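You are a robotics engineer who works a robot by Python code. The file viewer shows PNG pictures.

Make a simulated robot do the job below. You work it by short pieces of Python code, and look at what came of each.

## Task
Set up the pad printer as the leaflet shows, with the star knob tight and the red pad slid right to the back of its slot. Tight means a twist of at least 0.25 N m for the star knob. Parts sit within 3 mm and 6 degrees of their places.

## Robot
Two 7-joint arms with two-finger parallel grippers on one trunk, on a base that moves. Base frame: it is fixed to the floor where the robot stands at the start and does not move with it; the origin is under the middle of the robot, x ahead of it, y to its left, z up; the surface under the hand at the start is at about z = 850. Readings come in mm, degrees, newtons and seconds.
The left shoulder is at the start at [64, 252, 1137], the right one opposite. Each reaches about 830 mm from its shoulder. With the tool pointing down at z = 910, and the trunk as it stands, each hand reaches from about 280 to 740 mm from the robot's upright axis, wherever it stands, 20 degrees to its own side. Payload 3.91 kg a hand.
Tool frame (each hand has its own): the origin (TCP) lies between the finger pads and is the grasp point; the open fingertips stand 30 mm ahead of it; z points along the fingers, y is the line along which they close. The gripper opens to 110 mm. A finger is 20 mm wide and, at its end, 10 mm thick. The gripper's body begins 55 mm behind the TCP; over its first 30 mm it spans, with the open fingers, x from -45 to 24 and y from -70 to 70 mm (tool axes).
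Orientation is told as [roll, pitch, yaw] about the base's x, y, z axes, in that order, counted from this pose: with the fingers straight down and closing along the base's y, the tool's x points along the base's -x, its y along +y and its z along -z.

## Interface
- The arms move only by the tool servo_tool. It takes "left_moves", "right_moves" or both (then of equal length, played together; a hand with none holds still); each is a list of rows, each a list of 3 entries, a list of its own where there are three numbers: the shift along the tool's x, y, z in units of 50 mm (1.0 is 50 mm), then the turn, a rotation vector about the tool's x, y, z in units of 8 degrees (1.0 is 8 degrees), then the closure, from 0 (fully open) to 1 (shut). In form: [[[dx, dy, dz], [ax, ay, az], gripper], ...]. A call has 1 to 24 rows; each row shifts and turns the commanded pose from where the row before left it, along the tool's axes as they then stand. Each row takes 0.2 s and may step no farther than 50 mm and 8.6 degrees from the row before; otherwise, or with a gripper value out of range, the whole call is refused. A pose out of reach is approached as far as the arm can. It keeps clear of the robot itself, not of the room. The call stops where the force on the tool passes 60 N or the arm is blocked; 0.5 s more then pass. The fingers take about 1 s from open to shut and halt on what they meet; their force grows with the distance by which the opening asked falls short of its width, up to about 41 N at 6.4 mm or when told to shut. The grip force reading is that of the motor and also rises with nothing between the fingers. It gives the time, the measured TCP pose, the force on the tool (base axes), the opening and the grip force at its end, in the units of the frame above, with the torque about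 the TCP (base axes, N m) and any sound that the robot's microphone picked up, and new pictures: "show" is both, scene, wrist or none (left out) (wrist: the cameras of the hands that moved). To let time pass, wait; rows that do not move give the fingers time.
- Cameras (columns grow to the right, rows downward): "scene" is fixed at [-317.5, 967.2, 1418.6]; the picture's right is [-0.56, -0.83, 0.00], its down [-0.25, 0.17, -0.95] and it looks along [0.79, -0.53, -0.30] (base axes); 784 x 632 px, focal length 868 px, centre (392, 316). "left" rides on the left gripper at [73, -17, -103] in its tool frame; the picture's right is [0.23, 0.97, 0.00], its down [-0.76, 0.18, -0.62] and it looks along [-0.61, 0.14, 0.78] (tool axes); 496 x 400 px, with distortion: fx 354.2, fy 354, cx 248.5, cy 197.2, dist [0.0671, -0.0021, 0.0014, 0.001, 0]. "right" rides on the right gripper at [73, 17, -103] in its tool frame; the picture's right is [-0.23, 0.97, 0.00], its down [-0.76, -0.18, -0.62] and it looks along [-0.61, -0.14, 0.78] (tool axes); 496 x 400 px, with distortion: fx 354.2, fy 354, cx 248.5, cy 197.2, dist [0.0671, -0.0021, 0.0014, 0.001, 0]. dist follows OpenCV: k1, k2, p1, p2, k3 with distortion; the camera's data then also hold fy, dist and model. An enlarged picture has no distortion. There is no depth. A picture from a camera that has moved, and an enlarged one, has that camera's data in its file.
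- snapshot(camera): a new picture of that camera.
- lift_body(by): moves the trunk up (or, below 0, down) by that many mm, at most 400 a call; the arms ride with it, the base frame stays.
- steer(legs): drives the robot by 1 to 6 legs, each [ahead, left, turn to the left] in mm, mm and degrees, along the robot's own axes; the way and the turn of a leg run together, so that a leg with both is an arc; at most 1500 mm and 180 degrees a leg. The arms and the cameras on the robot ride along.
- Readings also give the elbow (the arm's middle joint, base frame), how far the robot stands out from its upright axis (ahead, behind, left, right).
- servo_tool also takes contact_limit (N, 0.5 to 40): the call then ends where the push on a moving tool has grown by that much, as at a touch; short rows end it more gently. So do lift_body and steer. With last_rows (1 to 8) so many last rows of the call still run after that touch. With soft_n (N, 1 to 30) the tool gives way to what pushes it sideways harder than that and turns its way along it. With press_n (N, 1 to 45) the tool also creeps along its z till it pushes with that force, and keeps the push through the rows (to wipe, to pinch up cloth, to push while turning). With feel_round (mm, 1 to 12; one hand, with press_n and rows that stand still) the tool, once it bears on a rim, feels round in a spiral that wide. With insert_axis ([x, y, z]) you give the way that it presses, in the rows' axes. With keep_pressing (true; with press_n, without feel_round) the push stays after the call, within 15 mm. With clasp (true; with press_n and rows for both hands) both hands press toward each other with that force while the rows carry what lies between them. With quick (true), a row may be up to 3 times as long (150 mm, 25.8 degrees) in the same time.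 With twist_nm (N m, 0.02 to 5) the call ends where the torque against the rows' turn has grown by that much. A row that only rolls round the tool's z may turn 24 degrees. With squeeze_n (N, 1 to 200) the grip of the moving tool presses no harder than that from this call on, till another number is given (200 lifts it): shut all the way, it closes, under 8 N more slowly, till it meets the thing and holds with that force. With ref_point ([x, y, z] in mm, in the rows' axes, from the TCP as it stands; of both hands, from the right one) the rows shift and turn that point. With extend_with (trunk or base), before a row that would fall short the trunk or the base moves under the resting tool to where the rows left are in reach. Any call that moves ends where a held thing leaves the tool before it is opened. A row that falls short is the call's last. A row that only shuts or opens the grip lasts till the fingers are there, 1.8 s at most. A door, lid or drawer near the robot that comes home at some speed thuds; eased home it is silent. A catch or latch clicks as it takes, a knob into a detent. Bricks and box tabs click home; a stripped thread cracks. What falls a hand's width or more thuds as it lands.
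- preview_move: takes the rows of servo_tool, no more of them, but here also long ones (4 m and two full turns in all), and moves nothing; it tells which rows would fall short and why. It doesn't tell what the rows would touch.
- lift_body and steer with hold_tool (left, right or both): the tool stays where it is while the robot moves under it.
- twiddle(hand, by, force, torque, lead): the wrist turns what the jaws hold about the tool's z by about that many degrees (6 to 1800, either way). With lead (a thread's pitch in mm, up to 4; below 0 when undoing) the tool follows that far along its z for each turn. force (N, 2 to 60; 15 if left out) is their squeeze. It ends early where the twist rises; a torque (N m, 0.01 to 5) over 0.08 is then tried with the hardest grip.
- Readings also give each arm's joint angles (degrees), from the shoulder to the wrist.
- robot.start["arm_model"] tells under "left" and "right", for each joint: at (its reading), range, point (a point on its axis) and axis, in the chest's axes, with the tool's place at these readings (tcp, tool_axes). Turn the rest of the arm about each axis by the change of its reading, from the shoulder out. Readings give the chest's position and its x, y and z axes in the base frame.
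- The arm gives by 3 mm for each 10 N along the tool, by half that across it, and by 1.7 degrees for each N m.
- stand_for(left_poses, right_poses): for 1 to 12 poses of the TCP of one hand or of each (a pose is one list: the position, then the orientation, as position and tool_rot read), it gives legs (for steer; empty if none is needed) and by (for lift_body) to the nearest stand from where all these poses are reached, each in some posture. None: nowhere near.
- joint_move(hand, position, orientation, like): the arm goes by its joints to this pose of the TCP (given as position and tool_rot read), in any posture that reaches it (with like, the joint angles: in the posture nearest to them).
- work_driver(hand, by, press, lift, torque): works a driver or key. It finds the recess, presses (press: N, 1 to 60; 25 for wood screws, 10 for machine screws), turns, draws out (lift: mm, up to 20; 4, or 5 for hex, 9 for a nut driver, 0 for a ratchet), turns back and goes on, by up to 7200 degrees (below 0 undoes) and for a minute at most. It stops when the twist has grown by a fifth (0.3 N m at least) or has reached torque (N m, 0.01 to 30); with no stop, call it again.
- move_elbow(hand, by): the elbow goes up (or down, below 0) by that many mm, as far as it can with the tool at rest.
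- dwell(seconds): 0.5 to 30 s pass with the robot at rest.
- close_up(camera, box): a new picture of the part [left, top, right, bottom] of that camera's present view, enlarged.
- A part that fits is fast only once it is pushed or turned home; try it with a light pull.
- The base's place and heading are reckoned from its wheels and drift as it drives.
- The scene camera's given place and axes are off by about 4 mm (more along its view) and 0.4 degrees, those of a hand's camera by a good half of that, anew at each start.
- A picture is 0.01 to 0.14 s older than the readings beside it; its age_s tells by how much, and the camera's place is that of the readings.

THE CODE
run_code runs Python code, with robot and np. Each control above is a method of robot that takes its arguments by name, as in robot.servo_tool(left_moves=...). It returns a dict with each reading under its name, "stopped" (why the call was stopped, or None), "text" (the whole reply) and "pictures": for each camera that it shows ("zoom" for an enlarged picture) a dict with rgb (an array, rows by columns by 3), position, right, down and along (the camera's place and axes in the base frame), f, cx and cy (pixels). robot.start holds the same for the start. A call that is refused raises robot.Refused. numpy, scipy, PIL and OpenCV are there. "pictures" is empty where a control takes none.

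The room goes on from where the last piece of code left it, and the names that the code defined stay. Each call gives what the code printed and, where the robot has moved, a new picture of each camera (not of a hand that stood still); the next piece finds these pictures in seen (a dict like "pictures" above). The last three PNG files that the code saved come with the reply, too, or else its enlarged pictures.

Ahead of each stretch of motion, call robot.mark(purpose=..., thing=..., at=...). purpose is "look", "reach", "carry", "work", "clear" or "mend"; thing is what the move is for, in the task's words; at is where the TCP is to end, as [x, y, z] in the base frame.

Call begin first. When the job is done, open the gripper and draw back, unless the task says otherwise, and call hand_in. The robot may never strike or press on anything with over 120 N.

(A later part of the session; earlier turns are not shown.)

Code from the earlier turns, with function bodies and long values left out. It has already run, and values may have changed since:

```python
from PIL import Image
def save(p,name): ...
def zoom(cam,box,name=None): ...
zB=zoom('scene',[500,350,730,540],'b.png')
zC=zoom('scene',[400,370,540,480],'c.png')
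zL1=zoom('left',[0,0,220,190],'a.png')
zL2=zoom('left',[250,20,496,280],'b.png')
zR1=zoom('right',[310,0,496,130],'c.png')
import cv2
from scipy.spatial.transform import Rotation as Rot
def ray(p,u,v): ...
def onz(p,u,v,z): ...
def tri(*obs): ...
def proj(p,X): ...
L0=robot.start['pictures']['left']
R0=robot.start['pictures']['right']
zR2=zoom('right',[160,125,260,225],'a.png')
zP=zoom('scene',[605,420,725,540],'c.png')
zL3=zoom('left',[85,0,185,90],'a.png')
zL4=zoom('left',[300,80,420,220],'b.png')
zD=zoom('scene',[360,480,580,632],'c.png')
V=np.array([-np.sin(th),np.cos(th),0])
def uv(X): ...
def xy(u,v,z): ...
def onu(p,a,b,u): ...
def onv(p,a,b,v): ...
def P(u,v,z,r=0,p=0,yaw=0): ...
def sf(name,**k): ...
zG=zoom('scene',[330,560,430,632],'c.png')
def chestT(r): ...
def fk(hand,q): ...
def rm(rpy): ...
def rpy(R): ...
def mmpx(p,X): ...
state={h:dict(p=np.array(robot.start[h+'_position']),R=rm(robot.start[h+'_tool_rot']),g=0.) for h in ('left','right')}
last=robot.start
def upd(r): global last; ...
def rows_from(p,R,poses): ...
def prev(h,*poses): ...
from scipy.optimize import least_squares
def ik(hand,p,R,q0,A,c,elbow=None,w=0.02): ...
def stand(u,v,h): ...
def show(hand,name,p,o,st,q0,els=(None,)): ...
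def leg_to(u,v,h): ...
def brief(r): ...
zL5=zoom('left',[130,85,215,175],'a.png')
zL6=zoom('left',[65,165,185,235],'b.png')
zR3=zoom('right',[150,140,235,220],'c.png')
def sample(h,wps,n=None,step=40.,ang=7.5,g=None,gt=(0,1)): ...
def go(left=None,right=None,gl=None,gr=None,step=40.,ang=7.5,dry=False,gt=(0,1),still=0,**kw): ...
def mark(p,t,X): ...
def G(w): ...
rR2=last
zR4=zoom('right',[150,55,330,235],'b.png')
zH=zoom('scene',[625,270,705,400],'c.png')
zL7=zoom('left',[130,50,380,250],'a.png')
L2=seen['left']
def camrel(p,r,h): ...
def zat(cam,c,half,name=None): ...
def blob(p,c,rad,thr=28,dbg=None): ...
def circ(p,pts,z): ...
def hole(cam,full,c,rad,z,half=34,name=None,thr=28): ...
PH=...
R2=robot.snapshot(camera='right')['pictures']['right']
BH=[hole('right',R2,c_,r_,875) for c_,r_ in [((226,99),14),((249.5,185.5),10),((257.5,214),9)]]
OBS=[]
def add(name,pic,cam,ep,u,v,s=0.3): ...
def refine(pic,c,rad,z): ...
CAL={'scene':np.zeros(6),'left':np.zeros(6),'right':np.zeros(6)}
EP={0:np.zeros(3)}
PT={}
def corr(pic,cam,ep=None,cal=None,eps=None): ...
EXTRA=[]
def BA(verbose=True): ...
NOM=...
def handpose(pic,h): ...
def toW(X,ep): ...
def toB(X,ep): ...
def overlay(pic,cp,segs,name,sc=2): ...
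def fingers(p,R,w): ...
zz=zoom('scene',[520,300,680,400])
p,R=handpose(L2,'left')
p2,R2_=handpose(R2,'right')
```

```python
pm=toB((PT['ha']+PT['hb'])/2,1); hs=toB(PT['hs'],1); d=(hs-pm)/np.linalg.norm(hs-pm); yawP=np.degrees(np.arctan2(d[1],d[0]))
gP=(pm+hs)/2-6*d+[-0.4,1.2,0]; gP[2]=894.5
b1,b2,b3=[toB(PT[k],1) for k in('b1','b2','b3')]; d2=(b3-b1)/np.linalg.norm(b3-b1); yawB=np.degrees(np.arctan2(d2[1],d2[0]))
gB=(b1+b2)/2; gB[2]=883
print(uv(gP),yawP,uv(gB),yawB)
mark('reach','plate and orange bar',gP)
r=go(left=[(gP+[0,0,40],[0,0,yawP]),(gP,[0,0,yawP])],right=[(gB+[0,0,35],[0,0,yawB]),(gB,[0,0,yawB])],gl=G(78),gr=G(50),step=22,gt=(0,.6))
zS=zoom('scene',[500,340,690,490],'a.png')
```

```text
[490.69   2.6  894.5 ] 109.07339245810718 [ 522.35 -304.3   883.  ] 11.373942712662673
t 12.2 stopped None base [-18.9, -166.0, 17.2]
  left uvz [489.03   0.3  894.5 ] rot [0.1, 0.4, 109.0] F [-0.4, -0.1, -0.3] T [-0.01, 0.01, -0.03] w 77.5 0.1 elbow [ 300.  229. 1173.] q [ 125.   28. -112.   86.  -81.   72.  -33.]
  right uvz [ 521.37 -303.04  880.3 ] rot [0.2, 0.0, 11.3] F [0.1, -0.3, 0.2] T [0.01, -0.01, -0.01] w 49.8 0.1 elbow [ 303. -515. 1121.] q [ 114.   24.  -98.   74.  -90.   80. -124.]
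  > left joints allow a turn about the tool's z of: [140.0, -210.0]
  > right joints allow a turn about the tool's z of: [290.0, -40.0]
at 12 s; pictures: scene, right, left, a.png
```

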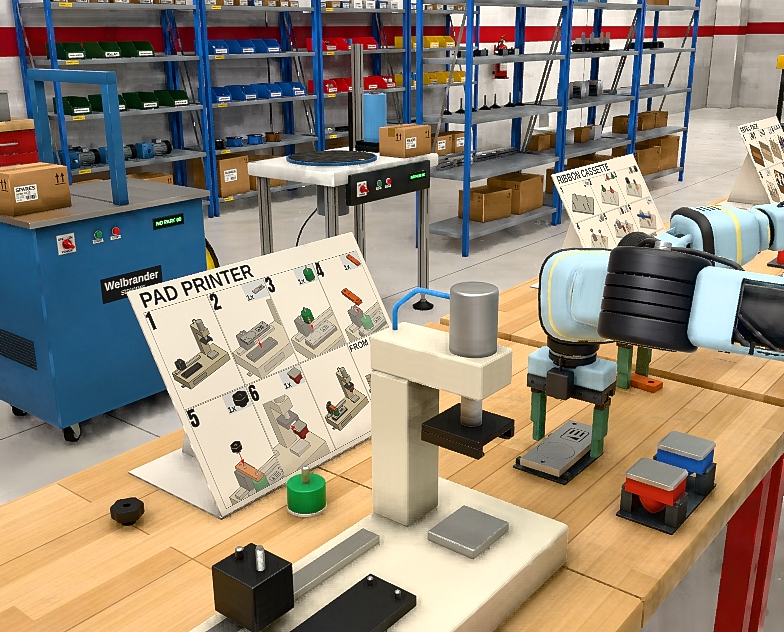

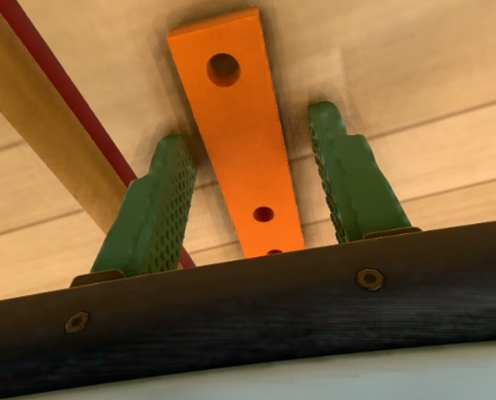

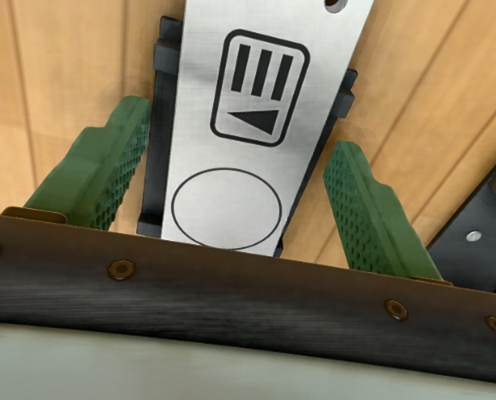

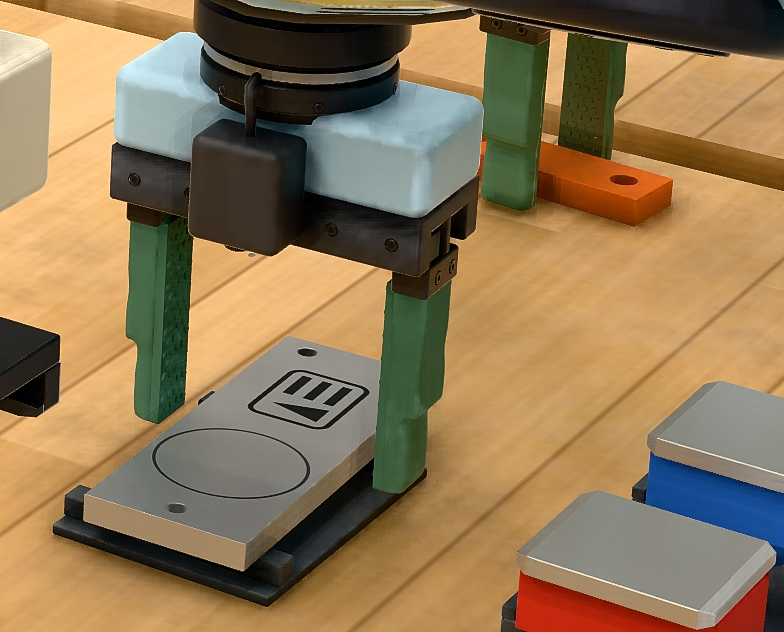

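```python
L3=seen['left'];R3=seen['right'];r3=last
def ring(pic,cp,C,D,tol=3.,n=90):
    """darkest line near the circle C,D; returns pixel points"""
    im=cv2.GaussianBlur(pic['rgb'].astype(np.float32).mean(2),(0,0),0.8);H,W=im.shape;out=[]
    for a in np.linspace(0,2*np.pi,n,endpoint=False):
        rr=np.linspace(D/2-tol,D/2+tol,61); q=np.array([proj(cp,C+r_*np.array([np.cos(a),np.sin(a),0])) for r_ in rr],np.float32)
        if q.min()<0 or q[:,0].max()>W-1 or q[:,1].max()>H-1: continue
        v=cv2.remap(im,q[None,:,0].copy(),q[None,:,1].copy(),cv2.INTER_LINEAR)[0]
        if min(v[0],v[-1])-v.min()<40: continue
        w=np.maximum((min(v[0],v[-1])+v.min())/2-v,0); out.append((q*w[:,None]).sum(0)/w.sum())
    return np.array(out)
cp=corr(zL7,'left',1); zt=PT['ha'][2]
pts=ring(zL7,cp,onz(cp,161,198,zt),50,tol=2.5); Cc,Dc=circ(cp,pts,zt); print(len(pts),uv(Cc),Dc,np.linalg.norm(Cc-PT['hs']),np.linalg.norm(Cc-(PT['ha']+PT['hb'])/2))
zL8=zoom('left',[130,90,340,260],'a.png'); cp8=corr(zL8,'left',1)
pts8=ring(zL8,cp8,Cc,Dc,tol=2.5)
for z_ in (870,872,874,876): C8,D8=circ(cp8,pts8,z_); print(z_,len(pts8),uv(C8),D8)
p,R=handpose(L3,'left'); print('left hand',uv(toW(p,1)),rpy(R),p-last['left_position'])
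overlay(L3,corr(L3,'left'),fingers(p,R,77.5),'b.png')
BH3=[hole('right',R3,c_,r_,863.5,half=40) for c_,r_ in [((223,69),23),((263,214),15)]]
for z_ in (861,863,865):
    q=[onz(corr(h[0],'right',1),*h[1],z_) for h in BH3]; print(z_,uv(q[0]),uv(q[1]),np.linalg.norm(q[0]-q[1]))
p2,R2_=handpose(R3,'right'); print('right hand',uv(toW(p2,1)),rpy(R2_),p2-last['right_position'])
zz=zoom('scene',[520,380,620,470]); overlay(zz,corr(zz,'scene'),[[toW(X,1) for X in s] for s in fingers(p,R,77.5)],'c.png',sc=1)
```

```text
83 [488.36  41.56 872.69] 50.13952497514985 38.6958450381473 93.40860232911336
870 73 [486.53  43.74 870.  ] 51.03873377344129
872 73 [486.81  42.04 872.  ] 50.24794956845902
874 73 [487.09  40.35 874.  ] 49.4571653634581
876 73 [487.37  38.65 876.  ] 48.666381158469314
left hand [487.69   7.75 894.84] [ -0.09   0.42 108.84] [0.04 0.63 0.34]
861 [ 491.89 -293.92  861.  ] [ 558.86 -300.95  861.  ] 67.34282516413118
863 [ 491.29 -293.57  863.  ] [ 557.17 -300.48  863.  ] 66.23948545714552
865 [ 490.69 -293.21  865.  ] [ 555.47 -300.01  865.  ] 65.13614575015984
right hand [ 522.06 -295.44  881.06] [ 0.12  0.   11.36] [-0.93  0.12  0.76]
at 12 s; pictures: a.png, b.png, c.png
```

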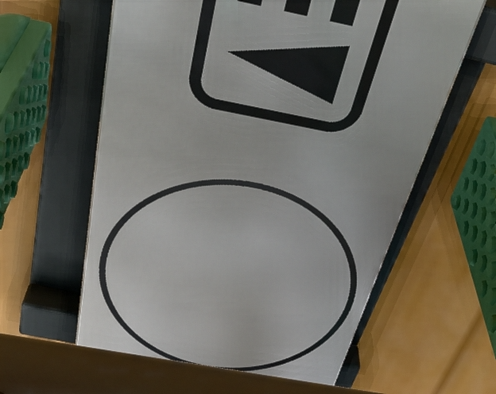

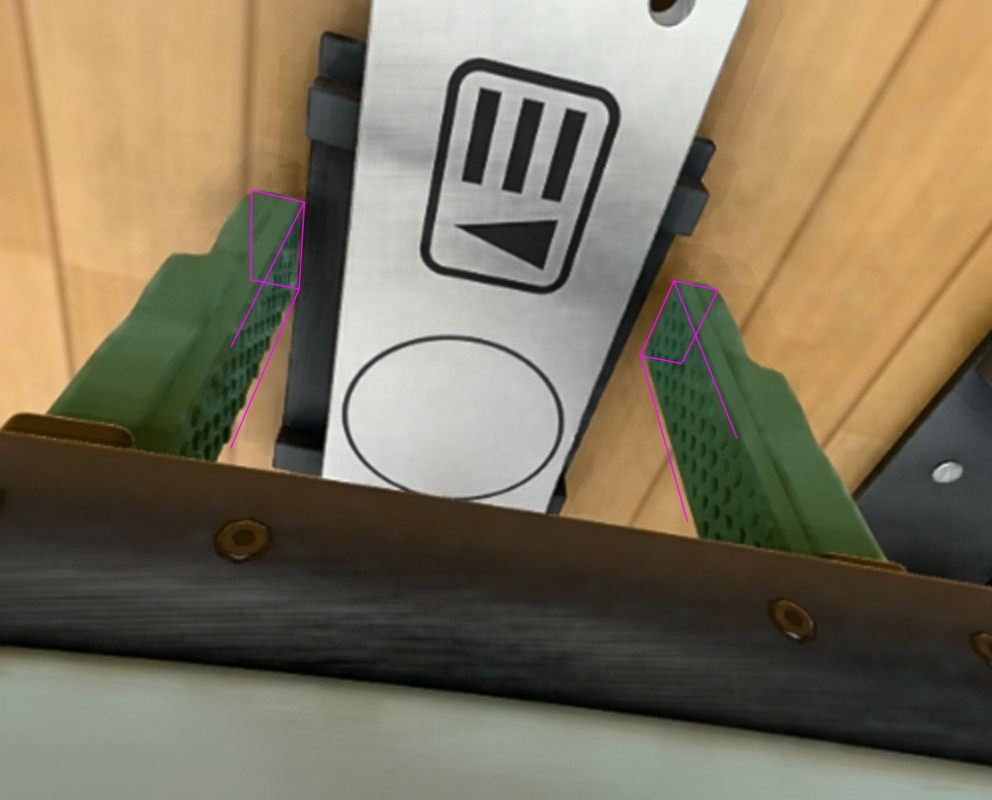

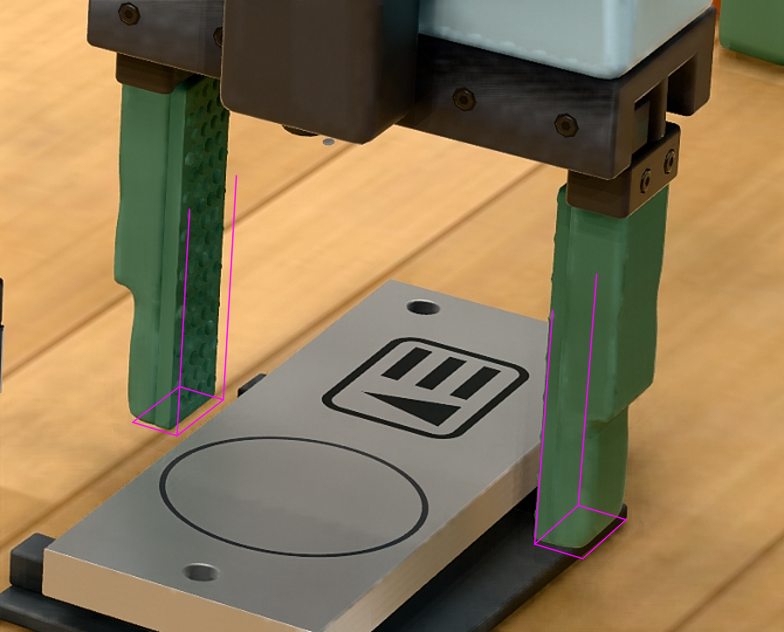

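```python
def grip(left=None,right=None,n=1,**kw):
    rows={}
    for h,g in (('left',left),('right',right)):
        if g is not None: rows[h+'_moves']=[[[0,0,0],[0,0,0],float(g)]]*n; state[h]['g']=g
    r=upd(robot.servo_tool(**rows,**kw)); brief(r); return r
cs=corr(zH,'scene'); e=uv(onz(cs,338,568,863.5)); print('bar corner',e,onv(cs,338,598,e[1]))
mark('reach','plate and orange bar',state['left']['p'])
r=grip(left=1,right=1)
```

```text
bar corner [ 479.49 -277.2   863.5 ] [ 478.45 -277.2   852.83]
t 13.3 stopped None base [-18.9, -166.0, 17.2]
  left uvz [489.03   0.3  894.6 ] rot [0.1, 0.4, 109.0] F [-0.5, -0.8, 0.5] T [0.04, -0.15, -0.02] w 57.8 41.3 elbow [ 301.  230. 1171.] q [ 125.   28. -112.   86.  -81.   72.  -33.]
  right uvz [ 522.23 -303.01  882.2 ] rot [0.2, 0.0, 11.3] F [-0.4, -0.6, -0.4] T [0.02, -0.04, 0.02] w 29.4 41.1 elbow [ 305. -516. 1121.] q [ 115.   24.  -98.   74.  -90.   80. -124.]
  > left joints allow a turn about the tool's z of: [140.0, -210.0]
  > right joints allow a turn about the tool's z of: [290.0, -40.0]
at 13 s; pictures: scene, right, left
```

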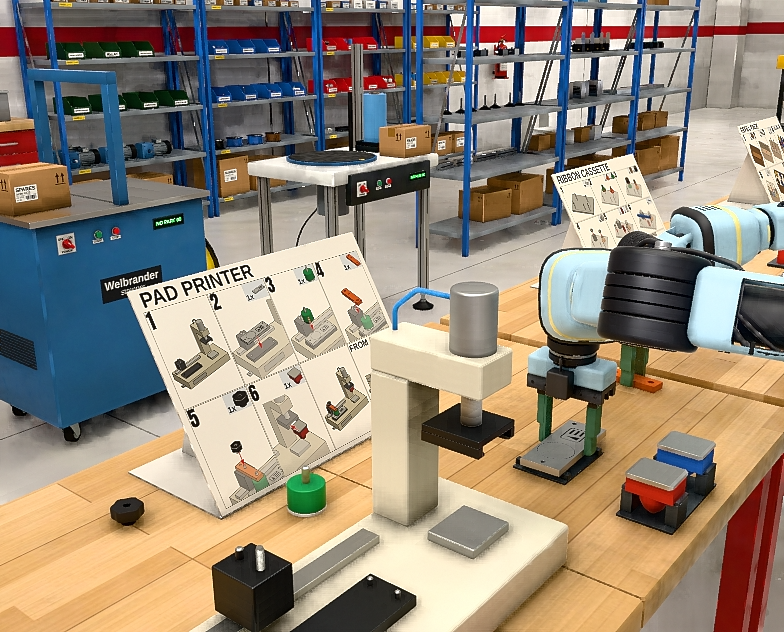

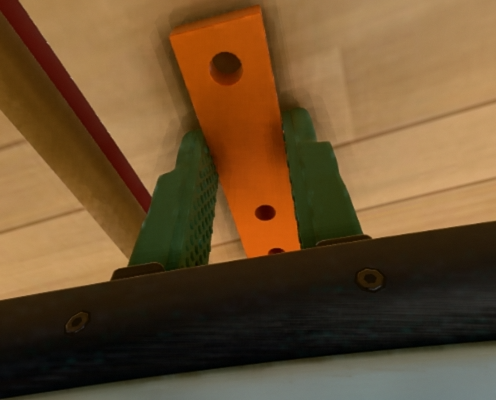

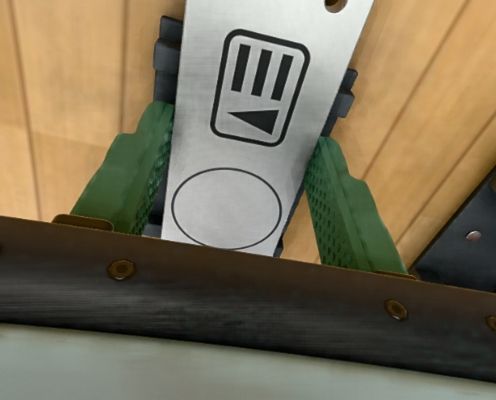

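```python
L4=seen['left'];R4=seen['right']
pl=state['left']['p'];pr=state['right']['p']
WL=[(pl+[0,0,45],state['left']['R']),(xy(420,-5,985),[0,0,108]),(xy(295,-25,1000),[0,0,108])]
WR=[(pr+[0,0,45],state['right']['R']),(xy(440,-335,985),[0,0,15]),(xy(280,-380,1020),[0,0,18])]
go(left=WL,right=WR,dry=True)
mark('carry','plate and orange bar',xy(295,-25,1000))
r=go(left=WL,right=WR,step=32); print(r['stands out'])
```

```text
10 rows: every row is in reach
t 15.2 stopped stopped in row 8 (right hand): the held thing left the tool; the commanded pose is now the measured one base [-18.6, -165.8, 17.2]
  left uvz [424.51  -2.82 980.6 ] rot [-0.1, 0.1, 107.9] F [0.8, -0.6, -7.6] T [-0.06, 0.0, 0.01] w 57.8 40.7 elbow [ 273.  262. 1224.] q [ 136.   34. -109.  104.  -76.   79.  -24.]
  right uvz [ 435.82 -335.6   986.2 ] rot [0.1, -0.1, 15.1] F [0.1, 0.9, -0.4] T [-0.02, 0.04, -0.03] w 0.0 28.2 elbow [ 262. -591. 1175.] q [ 125.   39.  -94.  102.  -84.   90. -115.]
  > left joints allow a turn about the tool's z of: [150.0, -210.0]
  > right joints allow a turn about the tool's z of: [290.0, -50.0]
  > stopped in row 8 (right hand): the held thing left the tool; the commanded pose is now the measured one
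[559.0, 289.0, 490.0, 505.0]
at 15 s; pictures: scene, right, left
```

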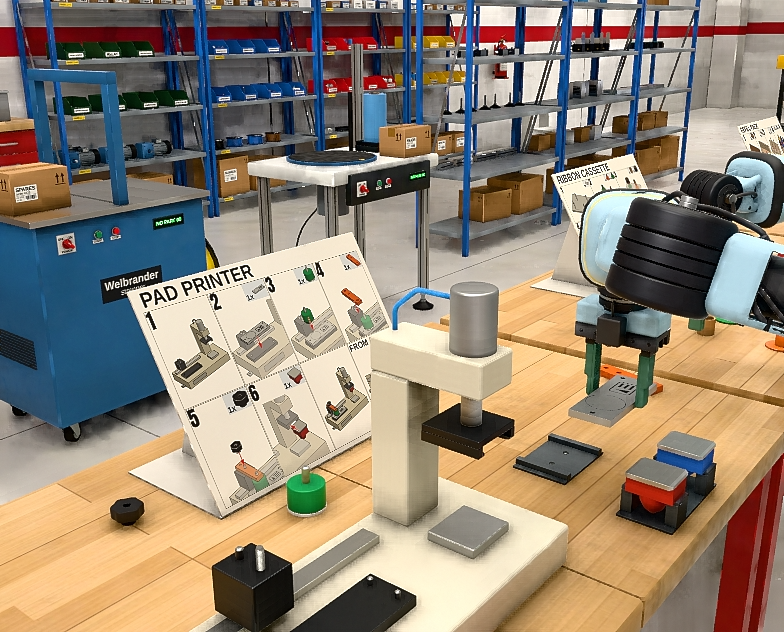

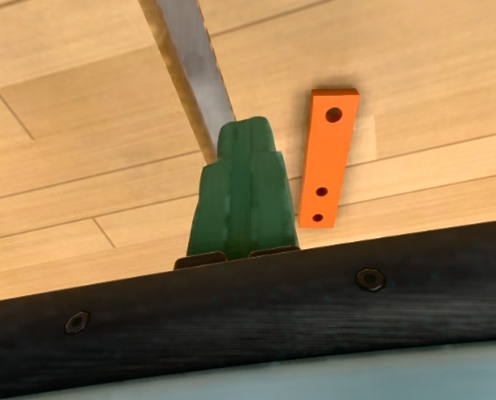

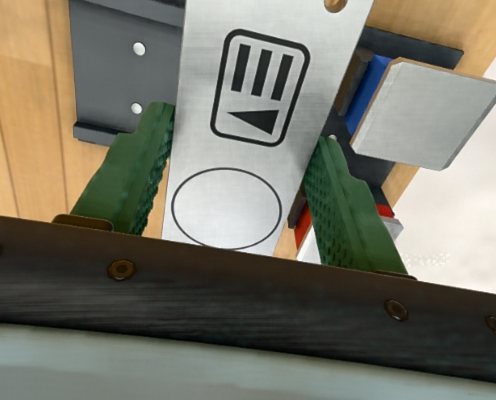

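```python
print(r['text'])
R5=seen['right'];L5=seen['left'];r5=last
zR5=zoom('right',[200,70,400,240],'a.png')
zS=zoom('scene',[555,330,695,440],'b.png')
cp=corr(zR4,'right',1); q=[onz(cp,*a,863.5) for a in [(152,60),(262,37),(331,367),(252,378)]]; print([uv(a) for a in q],[np.linalg.norm(q[i]-q[i-1]) for i in range(4)])
cp=corr(zL7,'left',1); print(np.linalg.norm(onz(cp,75,283,872.6)-onz(cp,208,307,872.6)))
Image.fromarray(cv2.resize(R4['rgb'][60:280,110:390],None,fx=3.5,fy=3.5,interpolation=cv2.INTER_CUBIC)).save('c.png')
```

```text
t: 15.2
left_position: [404.6, 128.5, 980.6]
left_tool_rot: [-0.1, 0.1, 107.9]
left_contact_force: [0.8, -0.6, -7.6]
left_torque: [-0.06, 0.0, 0.01]
left_gripper_width: 57.8
left_gripper_force: 40.7
left_joint angles: [136.1, 34.4, -108.9, 104.1, -76.4, 78.9, -23.8]
left_elbow: [178.2, 333.7, 1223.8]
right_position: [518.2, -184.5, 986.2]
right_tool_rot: [0.1, -0.1, 15.1]
right_contact_force: [0.1, 0.9, -0.4]
right_torque: [-0.02, 0.04, -0.03]
right_gripper_width: 0.0
right_gripper_force: 28.2
right_joint angles: [125.0, 39.0, -94.3, 101.7, -83.6, 89.5, -115.4]
right_elbow: [432.0, -481.2, 1175.4]
left joints allow a turn about the tool's z of: [150.0, -210.0]
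right joints allow a turn about the tool's z of: [290.0, -50.0]
trunk travel left (down, up): [-402.0, 113.0]
robot x, y, heading: [-18.6, -165.8, 17.2]
stands out: [559.0, 289.0, 490.0, 505.0]
chest position: [23.7, -151.6, 1145.5]
chest axes: [[0.8522, 0.2653, -0.451], [-0.2975, 0.9547, -0.0004], [0.4305, 0.1345, 0.8925]]
stopped in row 8 (right hand): the held thing left the tool; the commanded pose is now the measured one
[array([ 475.8 , -306.36,  863.5 ]), array([ 479.23, -276.6 ,  863.5 ]), array([ 597.36, -290.72,  863.5 ]), array([ 593.65, -319.02,  863.5 ])] [np.float64(118.5357028546046), np.float64(29.957192997858975), np.float64(118.96747449671604), np.float64(28.540983106234833)]
56.94366033439524
at 15 s; pictures: a.png, b.png, c.png
```

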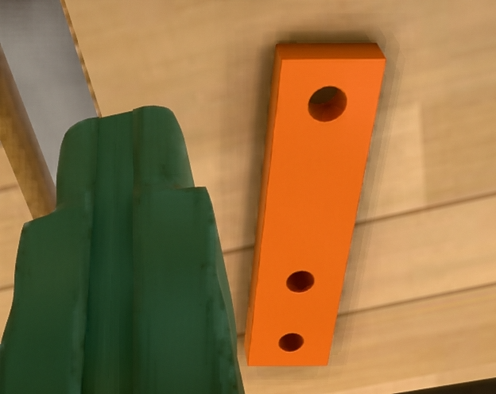

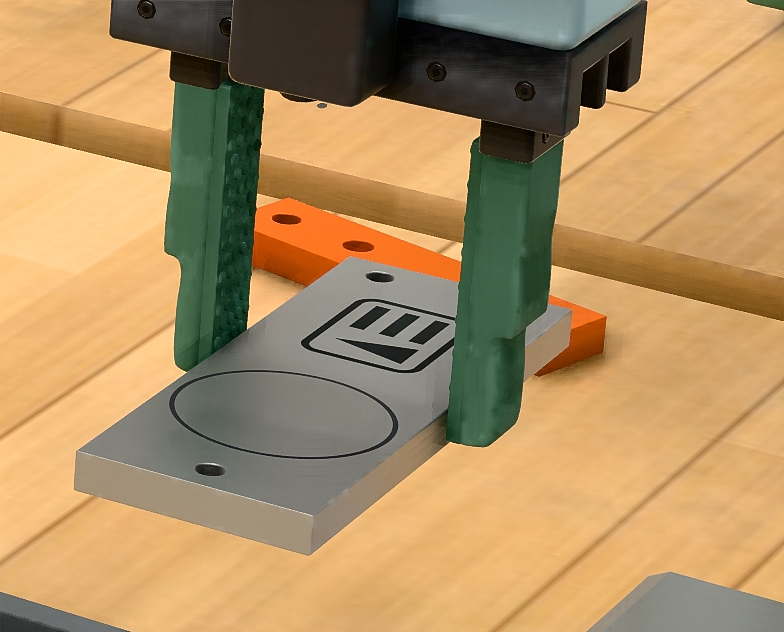

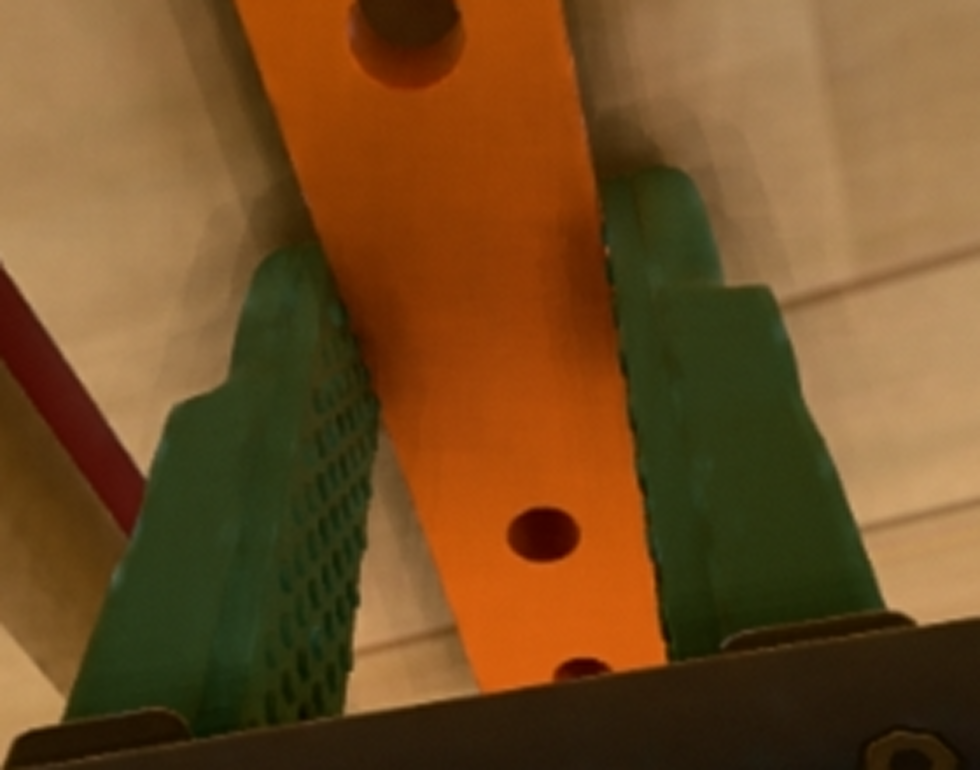

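```python
BH5=[hole('right',R5,c_,r_,863.5,half=34) for c_,r_ in [((333.5,114.5),13),((321.5,191.5),9),((317.5,218),7.5)]]
for z_ in (861.5,863.5,865.5):
    q=[onz(corr(h[0],'right',1),*h[1],z_) for h in BH5]; print(z_,[uv(a) for a in q],np.linalg.norm(q[0]-q[1]),np.linalg.norm(q[1]-q[2]))
q=[toB(onz(corr(h[0],'right',1),*h[1],863.5),1) for h in BH5]
d2=(q[2]-q[0])/np.linalg.norm(q[2]-q[0]); yawB=np.degrees(np.arctan2(d2[1],d2[0])); gB=(q[0]+q[1])/2; print(uv(gB),yawB)
p2,R2_=handpose(R5,'right'); print(p2-last['right_position'])
zz=zoom('right',[180,100,310,200]); overlay(zz,corr(zz,'right'),fingers(p2,R2_,0),'a.png')
print(np.linalg.inv(R2_)@(onz(corr(R4,'right'),226,68,863.5)-handpose(R4,'right')[0]))
```

```text
861.5 [array([ 488.16, -281.98,  861.5 ]), array([ 552.16, -299.41,  861.5 ]), array([ 579.26, -306.73,  861.5 ])] 66.3220367350145 28.075259834597006
863.5 [array([ 487.1 , -282.22,  863.5 ]), array([ 550.53, -299.49,  863.5 ]), array([ 577.39, -306.75,  863.5 ])] 65.73530919094844 27.82688796511432
865.5 [array([ 486.04, -282.47,  865.5 ]), array([ 548.9 , -299.58,  865.5 ]), array([ 575.52, -306.78,  865.5 ])] 65.14858164688216 27.57851609563175
[ 517.33 -298.03  863.5 ] 2.215931214956384
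[-1.57  0.35 -0.58]
[30.58  1.51 19.89]
at 15 s; pictures: a.png
```

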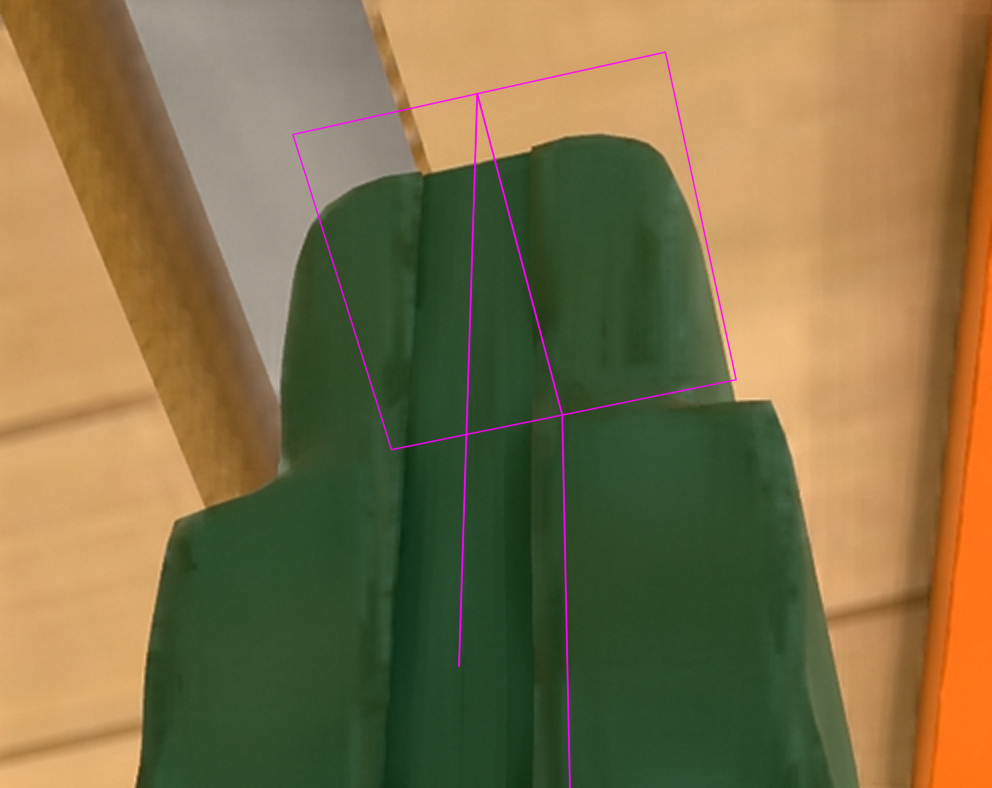

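```python
g=gB+np.array([0.5,0,0]); g[2]=890
mark('mend','orange bar',g-[0,0,10])
r=go(left=[(xy(295,-25,1000),[0,0,108])],right=[(g+[0,0,35],[0,0,yawB]),(g,[0,0,yawB])],gr=G(52),gt=(0,.5),step=26)
def down(h,dz,lim,stepmm=2.,**kw):
    n=int(np.ceil(dz/stepmm)); s=state[h]; d=s['R'].T@np.array([0,0,-dz/n])/50
    r=upd(robot.servo_tool(**{h+'_moves':[[[float(a) for a in d],[0,0,0],float(s['g'])]]*n},contact_limit=lim,**kw)); brief(r); return r
r=down('right',16,2.5,stepmm=1.6)
```

```text
t 17.2 stopped None base [-18.9, -166.0, 17.2]
  left uvz [ 293.99  -26.55 1001.3 ] rot [-0.2, 0.1, 107.9] F [1.2, -0.4, -6.1] T [-0.06, -0.04, 0.01] w 57.8 41.3 elbow [ 258.  276. 1249.] q [ 141.   37. -106.  129.  -76.   77.   -1.]
  right uvz [ 516.51 -299.57  890.4 ] rot [-0.2, 0.2, 2.2] F [-0.5, 0.6, -0.2] T [-0.02, 0.0, 0.03] w 51.8 0.1 elbow [ 301. -516. 1125.] q [ 114.   24.  -97.   76.  -90.   82. -113.]
  > left joints allow a turn about the tool's z of: [170.0, -180.0]
  > right joints allow a turn about the tool's z of: [280.0, -50.0]
t 19.4 stopped stopped in row 9 (right hand): the force on the tool changed by as much as was asked; the commanded pose now lies on the row's line, as far along as the tool got base [-18.9, -166.0, 17.2]
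  left uvz [ 294.11  -26.48 1001.3 ] rot [-0.2, 0.1, 107.9] F [-0.6, 0.9, -6.4] T [-0.05, 0.0, 0.03] w 57.8 41.2 elbow [ 258.  276. 1249.] q [ 141.   37. -106.  129.  -76.   77.   -1.]
  right uvz [ 516.92 -299.28  881.1 ] rot [-0.2, 0.1, 2.2] F [-0.4, 0.2, 0.0] T [0.0, 0.0, 0.03] w 51.8 0.0 elbow [ 306. -516. 1122.] q [ 113.   24.  -98.   75.  -90.   81. -113.]
  > right joints allow a turn about the tool's z of: [280.0, -50.0]
  > stopped in row 9 (right hand): the force on the tool changed by as much as was asked; the commanded pose now lies on the row's line, as far along as the tool got
at 19 s; pictures: scene, right, left
```

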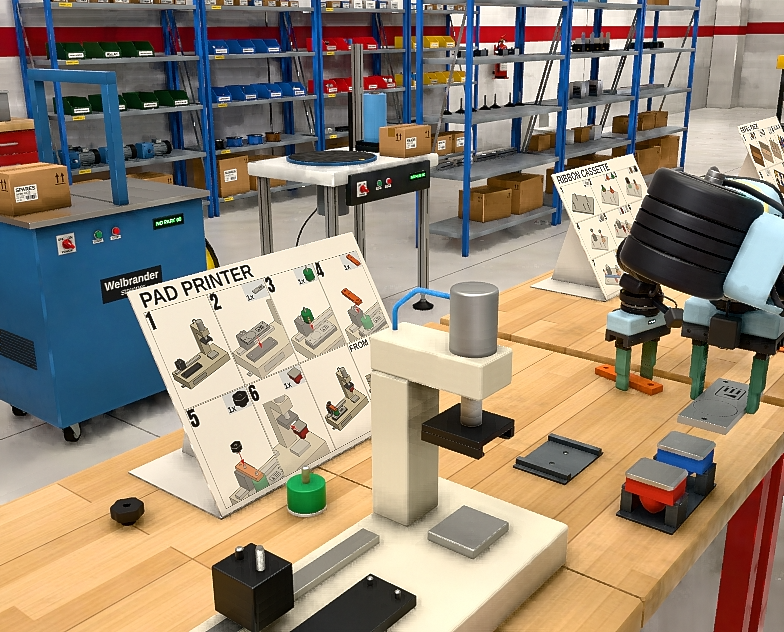

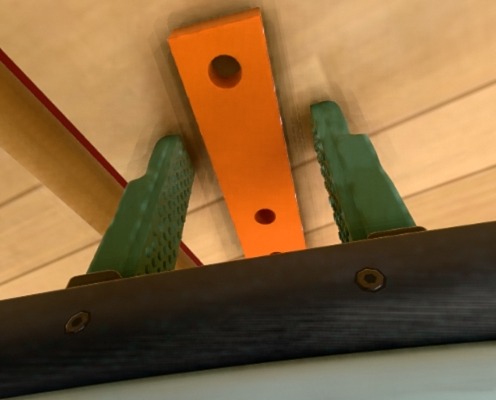

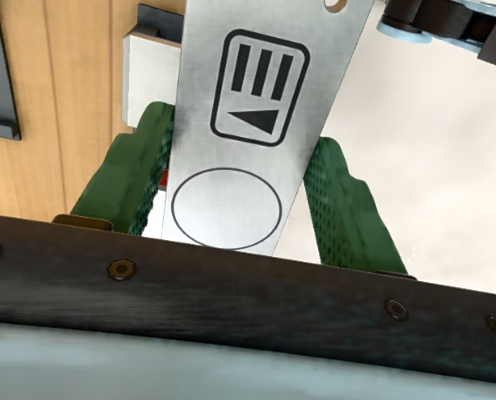

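```python
mark('mend','orange bar',state['right']['p'])
r=upd(robot.servo_tool(right_moves=[[[0,0,0.016],[0,0,0],G(40)],[[0,0,0],[0,0,0],1.]])); state['right']['g']=1.; brief(r)
R6=robot.snapshot(camera='right')['pictures']['right']
if 26<last['right_gripper_width']<32:
    pr=state['right']['p']
    WR=[(pr+[0,0,30],state['right']['R']),(xy(450,-320,945),[0,0,8]),(xy(290,-380,1010),[0,0,18])]
    mark('carry','orange bar',xy(290,-380,1010))
    r=go(right=WR,step=20); print(r['stands out'])
```

```text
t 20.3 stopped None base [-18.9, -166.0, 17.2]
  left uvz [ 293.95  -26.32 1001.3 ] rot [-0.2, 0.1, 107.9] F [0.6, 0.5, -6.0] T [-0.05, 0.04, 0.01] w 57.8 41.3 elbow [ 258.  276. 1249.] q [ 141.   37. -106.  129.  -76.   77.   -1.]
  right uvz [ 516.32 -299.51  881.  ] rot [-0.1, 0.1, 2.2] F [0.3, -0.8, 2.8] T [-0.03, 0.05, 0.01] w 28.9 40.5 elbow [ 302. -513. 1120.] q [ 113.   24.  -98.   75.  -90.   81. -113.]
  > right joints allow a turn about the tool's z of: [280.0, -50.0]
t 24.0 stopped None base [-18.9, -166.0, 17.2]
  left uvz [ 294.24  -26.42 1001.2 ] rot [-0.2, 0.1, 107.9] F [-0.4, 0.5, -5.9] T [-0.06, 0.0, 0.02] w 57.8 41.3 elbow [ 257.  273. 1253.] q [ 140.   37. -106.  129.  -76.   77.   -1.]
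  right uvz [ 289.14 -379.31 1006.7 ] rot [-0.2, -0.2, 17.8] F [-0.3, -0.7, -1.2] T [-0.01, -0.02, -0.01] w 28.9 40.8 elbow [ 188. -669. 1182.] q [ 126.   57.  -91.  134.  -81.   92. -104.]
  > right joints allow a turn about the tool's z of: [280.0, -70.0]
[420.0, 288.0, 499.0, 580.0]
at 24 s; pictures: scene, right
```

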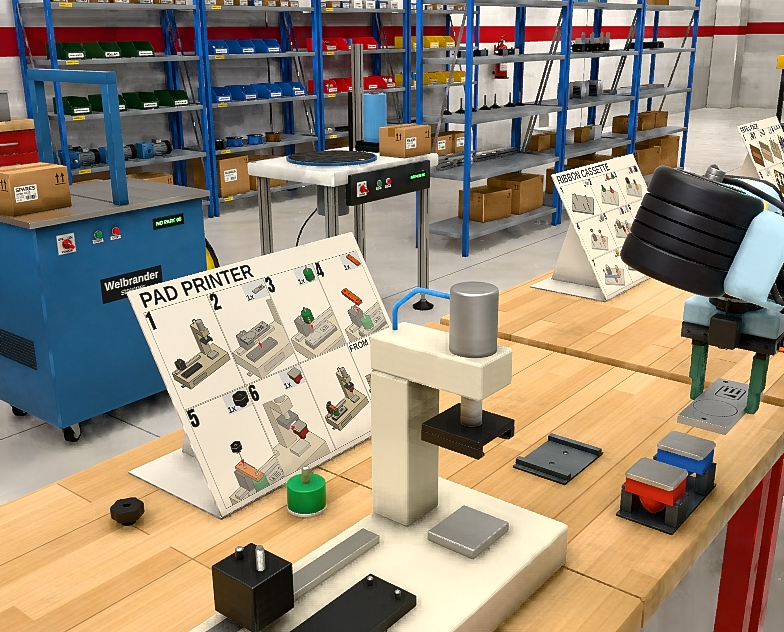

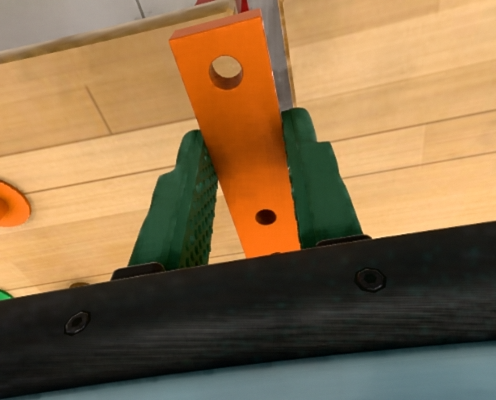

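```python
R7=seen['right']
def shift(a,b,box):
    x0,y0,x1,y1=box; A_=a['rgb'][y0:y1,x0:x1].astype(np.float32).mean(2); B_=b['rgb'][y0:y1,x0:x1].astype(np.float32).mean(2)
    return np.round(cv2.phaseCorrelate(A_,B_,cv2.createHanningWindow(A_.shape[::-1],cv2.CV_32F))[0],2)
print('bar creep',shift(R6,R7,(250,200,282,232)),'plate creep',shift(L4,L5,(205,25,315,150)))
mark('carry','plate',xy(300,505,1001))
r=upd(robot.steer(legs=[leg_to(-62,380,17.4)])); brief(r); print(r['stands out'])
```

```text
bar creep [-0.01  0.06] plate creep [0.06 0.5 ]
t 29.0 stopped None base [-189.2, 347.0, 17.7]
  left uvz [ 294.31  517.8  1000.5 ] rot [-0.3, 0.1, 108.4] F [0.0, 0.3, -6.4] T [-0.07, -0.01, -0.03] w 57.8 41.2 elbow [ 255.  817. 1256.] q [ 140.   37. -106.  129.  -76.   77.   -1.]
  right uvz [ 293.08  164.17 1007.6 ] rot [-0.1, -0.4, 18.4] F [0.2, 0.0, -0.4] T [0.0, 0.03, 0.01] w 28.9 41.0 elbow [ 190. -129. 1179.] q [ 126.   57.  -91.  134.  -81.   92. -104.]
[420.0, 288.0, 500.0, 579.0]
at 29 s; pictures: scene, right, left
```

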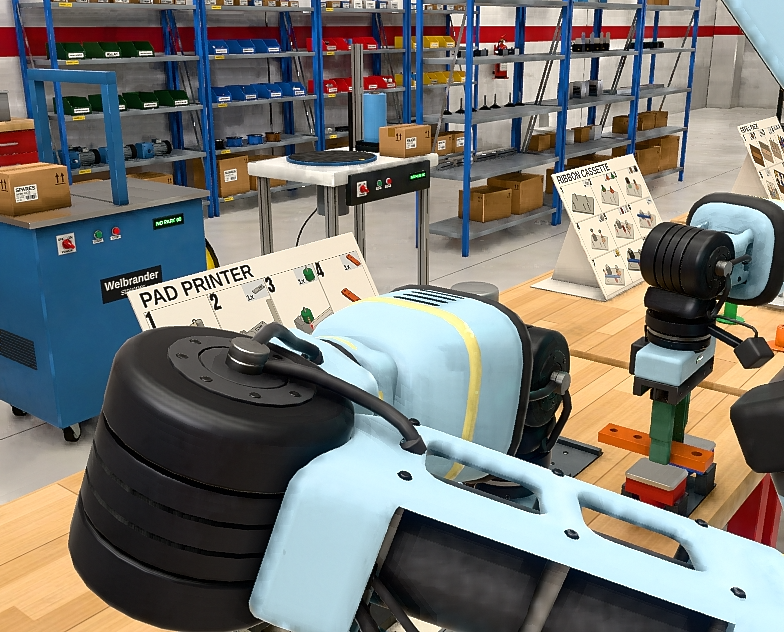

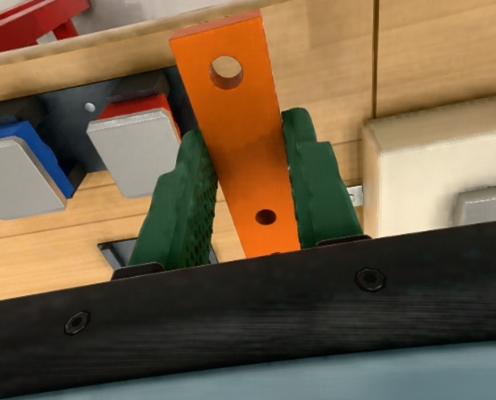

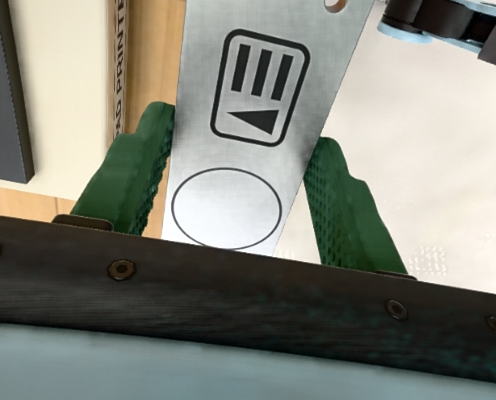

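```python
L8=seen['left'];R8=seen['right']
zR8=zoom('right',[70,70,200,205],'a.png')
zS8=zoom('scene',[580,380,730,530],'b.png')
EP[2]=EP[1].copy()
for k in ('p1','p2','p3','p4'): print(k,proj(corr(zR8,'right',2),PT[k]))
print(uv(onz(corr(L8,'left',2),33,181,900)),uv(onz(corr(L8,'left',2),22,182,910.4)))
```

```text
p1 [323.13 145.65]
p2 [ 96.04 192.79]
p3 [199.8  376.28]
p4 [399.53 340.88]
[411.67 628.29 900.  ] [412.98 621.76 910.4 ]
at 29 s; pictures: a.png, b.png
```

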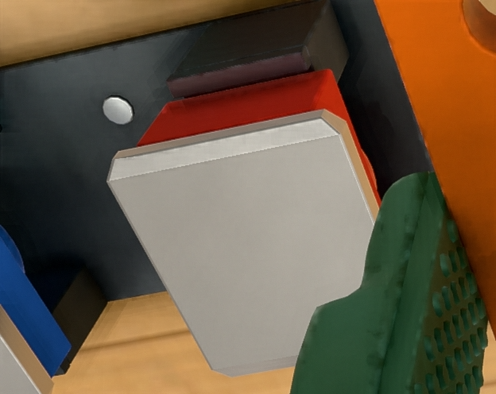

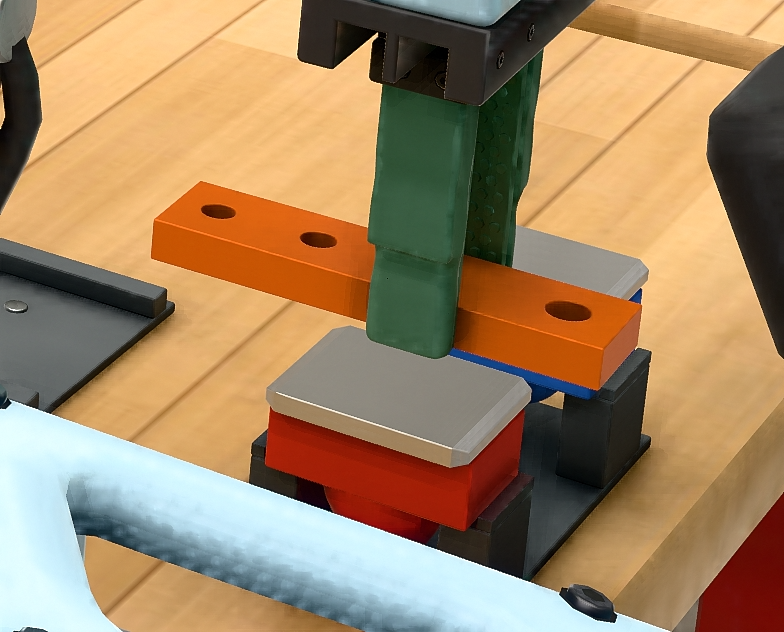

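```python
add('p1',zR8,'right',2,339,133,.5);add('p2',zR8,'right',2,108,181,.5);add('p3',zR8,'right',2,212,369,.5)
BA(False);print(EP)
def fakecam(h,p,o,ep):
    R=rm(o); t,r_,a=NOM[h]; q=dict(L0); q.update(position=np.array(p)+R@t,right=R@r_,along=R@a,down=R@np.cross(a,r_)); return corr(q,h,ep)
pp=(PT['pa']+PT['pb'])/2; ps=pp+132.1*V
im=L8['rgb'].copy()
for i,cand in enumerate([(350,495,990),(365,500,975),(340,500,1000),(375,505,970),(330,505,990)]):
    cp=fakecam('left',toB(xy(*cand),2),[0,0,108],2); q=[proj(cp,X) for X in (PT['pa'],PT['pb'],ps)]; print(cand,np.round(q))
    for a in q: cv2.circle(im,tuple(int(x) for x in a),3,[(255,0,0),(0,0,255),(255,0,255),(0,255,255),(255,255,255)][i],-1)
Image.fromarray(im).save('a.png')
```

```text
rms 0.49115139432573257 worst [('pb', 'left', 0, array([0.3, 2.2])), ('p2', 'scene', 0, array([1.7, 0.9])), ('pa', 'left', 0, array([0.4, 1.3])), ('hs', 'left', 0, array([0.8, 1.1]))]
{0: array([0., 0., 0.]), 1: array([-2.  ,  1.35,  0.59]), 2: array([ 0.98, -1.59,  0.5 ])}
(350, 495, 990) [[ -3. -15.]
 [ 85.  10.]
 [ 67. 222.]]
(365, 500, 975) [[ 17. -11.]
 [111.  16.]
 [ 83. 236.]]
(340, 500, 1000) [[-20. -40.]
 [ 68. -14.]
 [ 56. 203.]]
(375, 505, 970) [[ 38. -16.]
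 [134.  12.]
 [ 97. 239.]]
(330, 505, 990) [[-70. -63.]
 [ 30. -32.]
 [ 32. 205.]]
at 29 s; pictures: a.png
```

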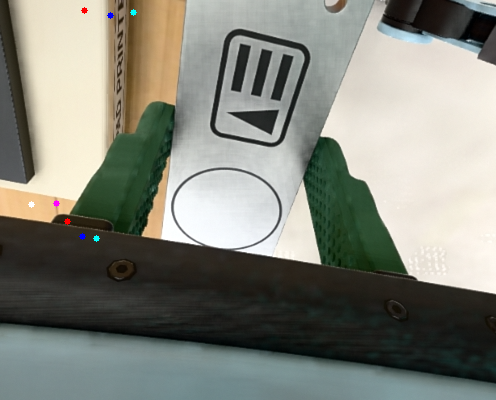

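```python
for i,cand in enumerate([(345,478,1015),(345,485,1005),(350,485,1010),(340,480,1000),(372,485,975)]):
    cp=fakecam('left',toB(xy(*cand),2),[0,0,108],2); q=[proj(cp,X) for X in (PT['pa'],PT['pb'],ps)]; print(cand,np.round(q).tolist())
for yaw in (100,96):
  for cand in [(350,495,1000),(360,495,1000),(355,490,1010)]:
    cp=fakecam('left',toB(xy(*cand),2),[0,0,yaw],2); q=[proj(cp,X) for X in (PT['pa'],PT['pb'],ps)]; print(yaw,cand,np.round(q).tolist())
```

```text
(345, 478, 1015) [[21.0, 13.0], [94.0, 33.0], [75.0, 214.0]]
(345, 485, 1005) [[7.0, 1.0], [86.0, 23.0], [69.0, 216.0]]
(350, 485, 1010) [[25.0, 3.0], [100.0, 24.0], [79.0, 213.0]]
(340, 480, 1000) [[-9.0, 12.0], [72.0, 34.0], [59.0, 225.0]]
(372, 485, 975) [[43.0, 36.0], [128.0, 58.0], [95.0, 254.0]]
100 (350, 495, 1000) [[11.0, 19.0], [88.0, 29.0], [98.0, 228.0]]
100 (360, 495, 1000) [[34.0, 22.0], [110.0, 32.0], [113.0, 229.0]]
100 (355, 490, 1010) [[36.0, 27.0], [107.0, 36.0], [111.0, 224.0]]
96 (350, 495, 1000) [[13.0, 37.0], [87.0, 41.0], [111.0, 235.0]]
96 (360, 495, 1000) [[35.0, 38.0], [108.0, 42.0], [125.0, 235.0]]
96 (355, 490, 1010) [[38.0, 43.0], [106.0, 47.0], [123.0, 230.0]]
at 29 s; pictures: none, as the robot has not moved
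```

```python
zL9=zoom('left',[0,90,130,215])
t=toB(xy(374,487,975),2); mark('carry','plate',t)
r=go(left=[(t,[0,0,107.6])],step=22)
L9=robot.snapshot(camera='left')['pictures']['left']; r9=last
zL10=zoom('left',[10,0,170,100],'a.png'); Image.fromarray(zL9['rgb']).save('b.png')
```

```text
t 30.7 stopped None base [-189.1, 346.7, 17.7]
  left uvz [375.67 485.68 974.5 ] rot [0.1, -0.1, 107.6] F [-0.2, 0.5, -6.8] T [-0.05, 0.02, 0.01] w 57.8 41.1 elbow [ 288.  775. 1223.] q [ 135.   29. -106.  110.  -77.   78.  -12.]
  right uvz [ 292.98  164.2  1008.3 ] rot [-0.1, -0.4, 18.4] F [0.1, -0.3, -0.5] T [-0.01, 0.04, -0.03] w 28.9 41.1 elbow [ 194. -128. 1177.] q [ 128.   57.  -89.  134.  -79.   93. -104.]
  > left joints allow a turn about the tool's z of: [160.0, -210.0]
at 31 s; pictures: scene, left, a.png, b.png
```

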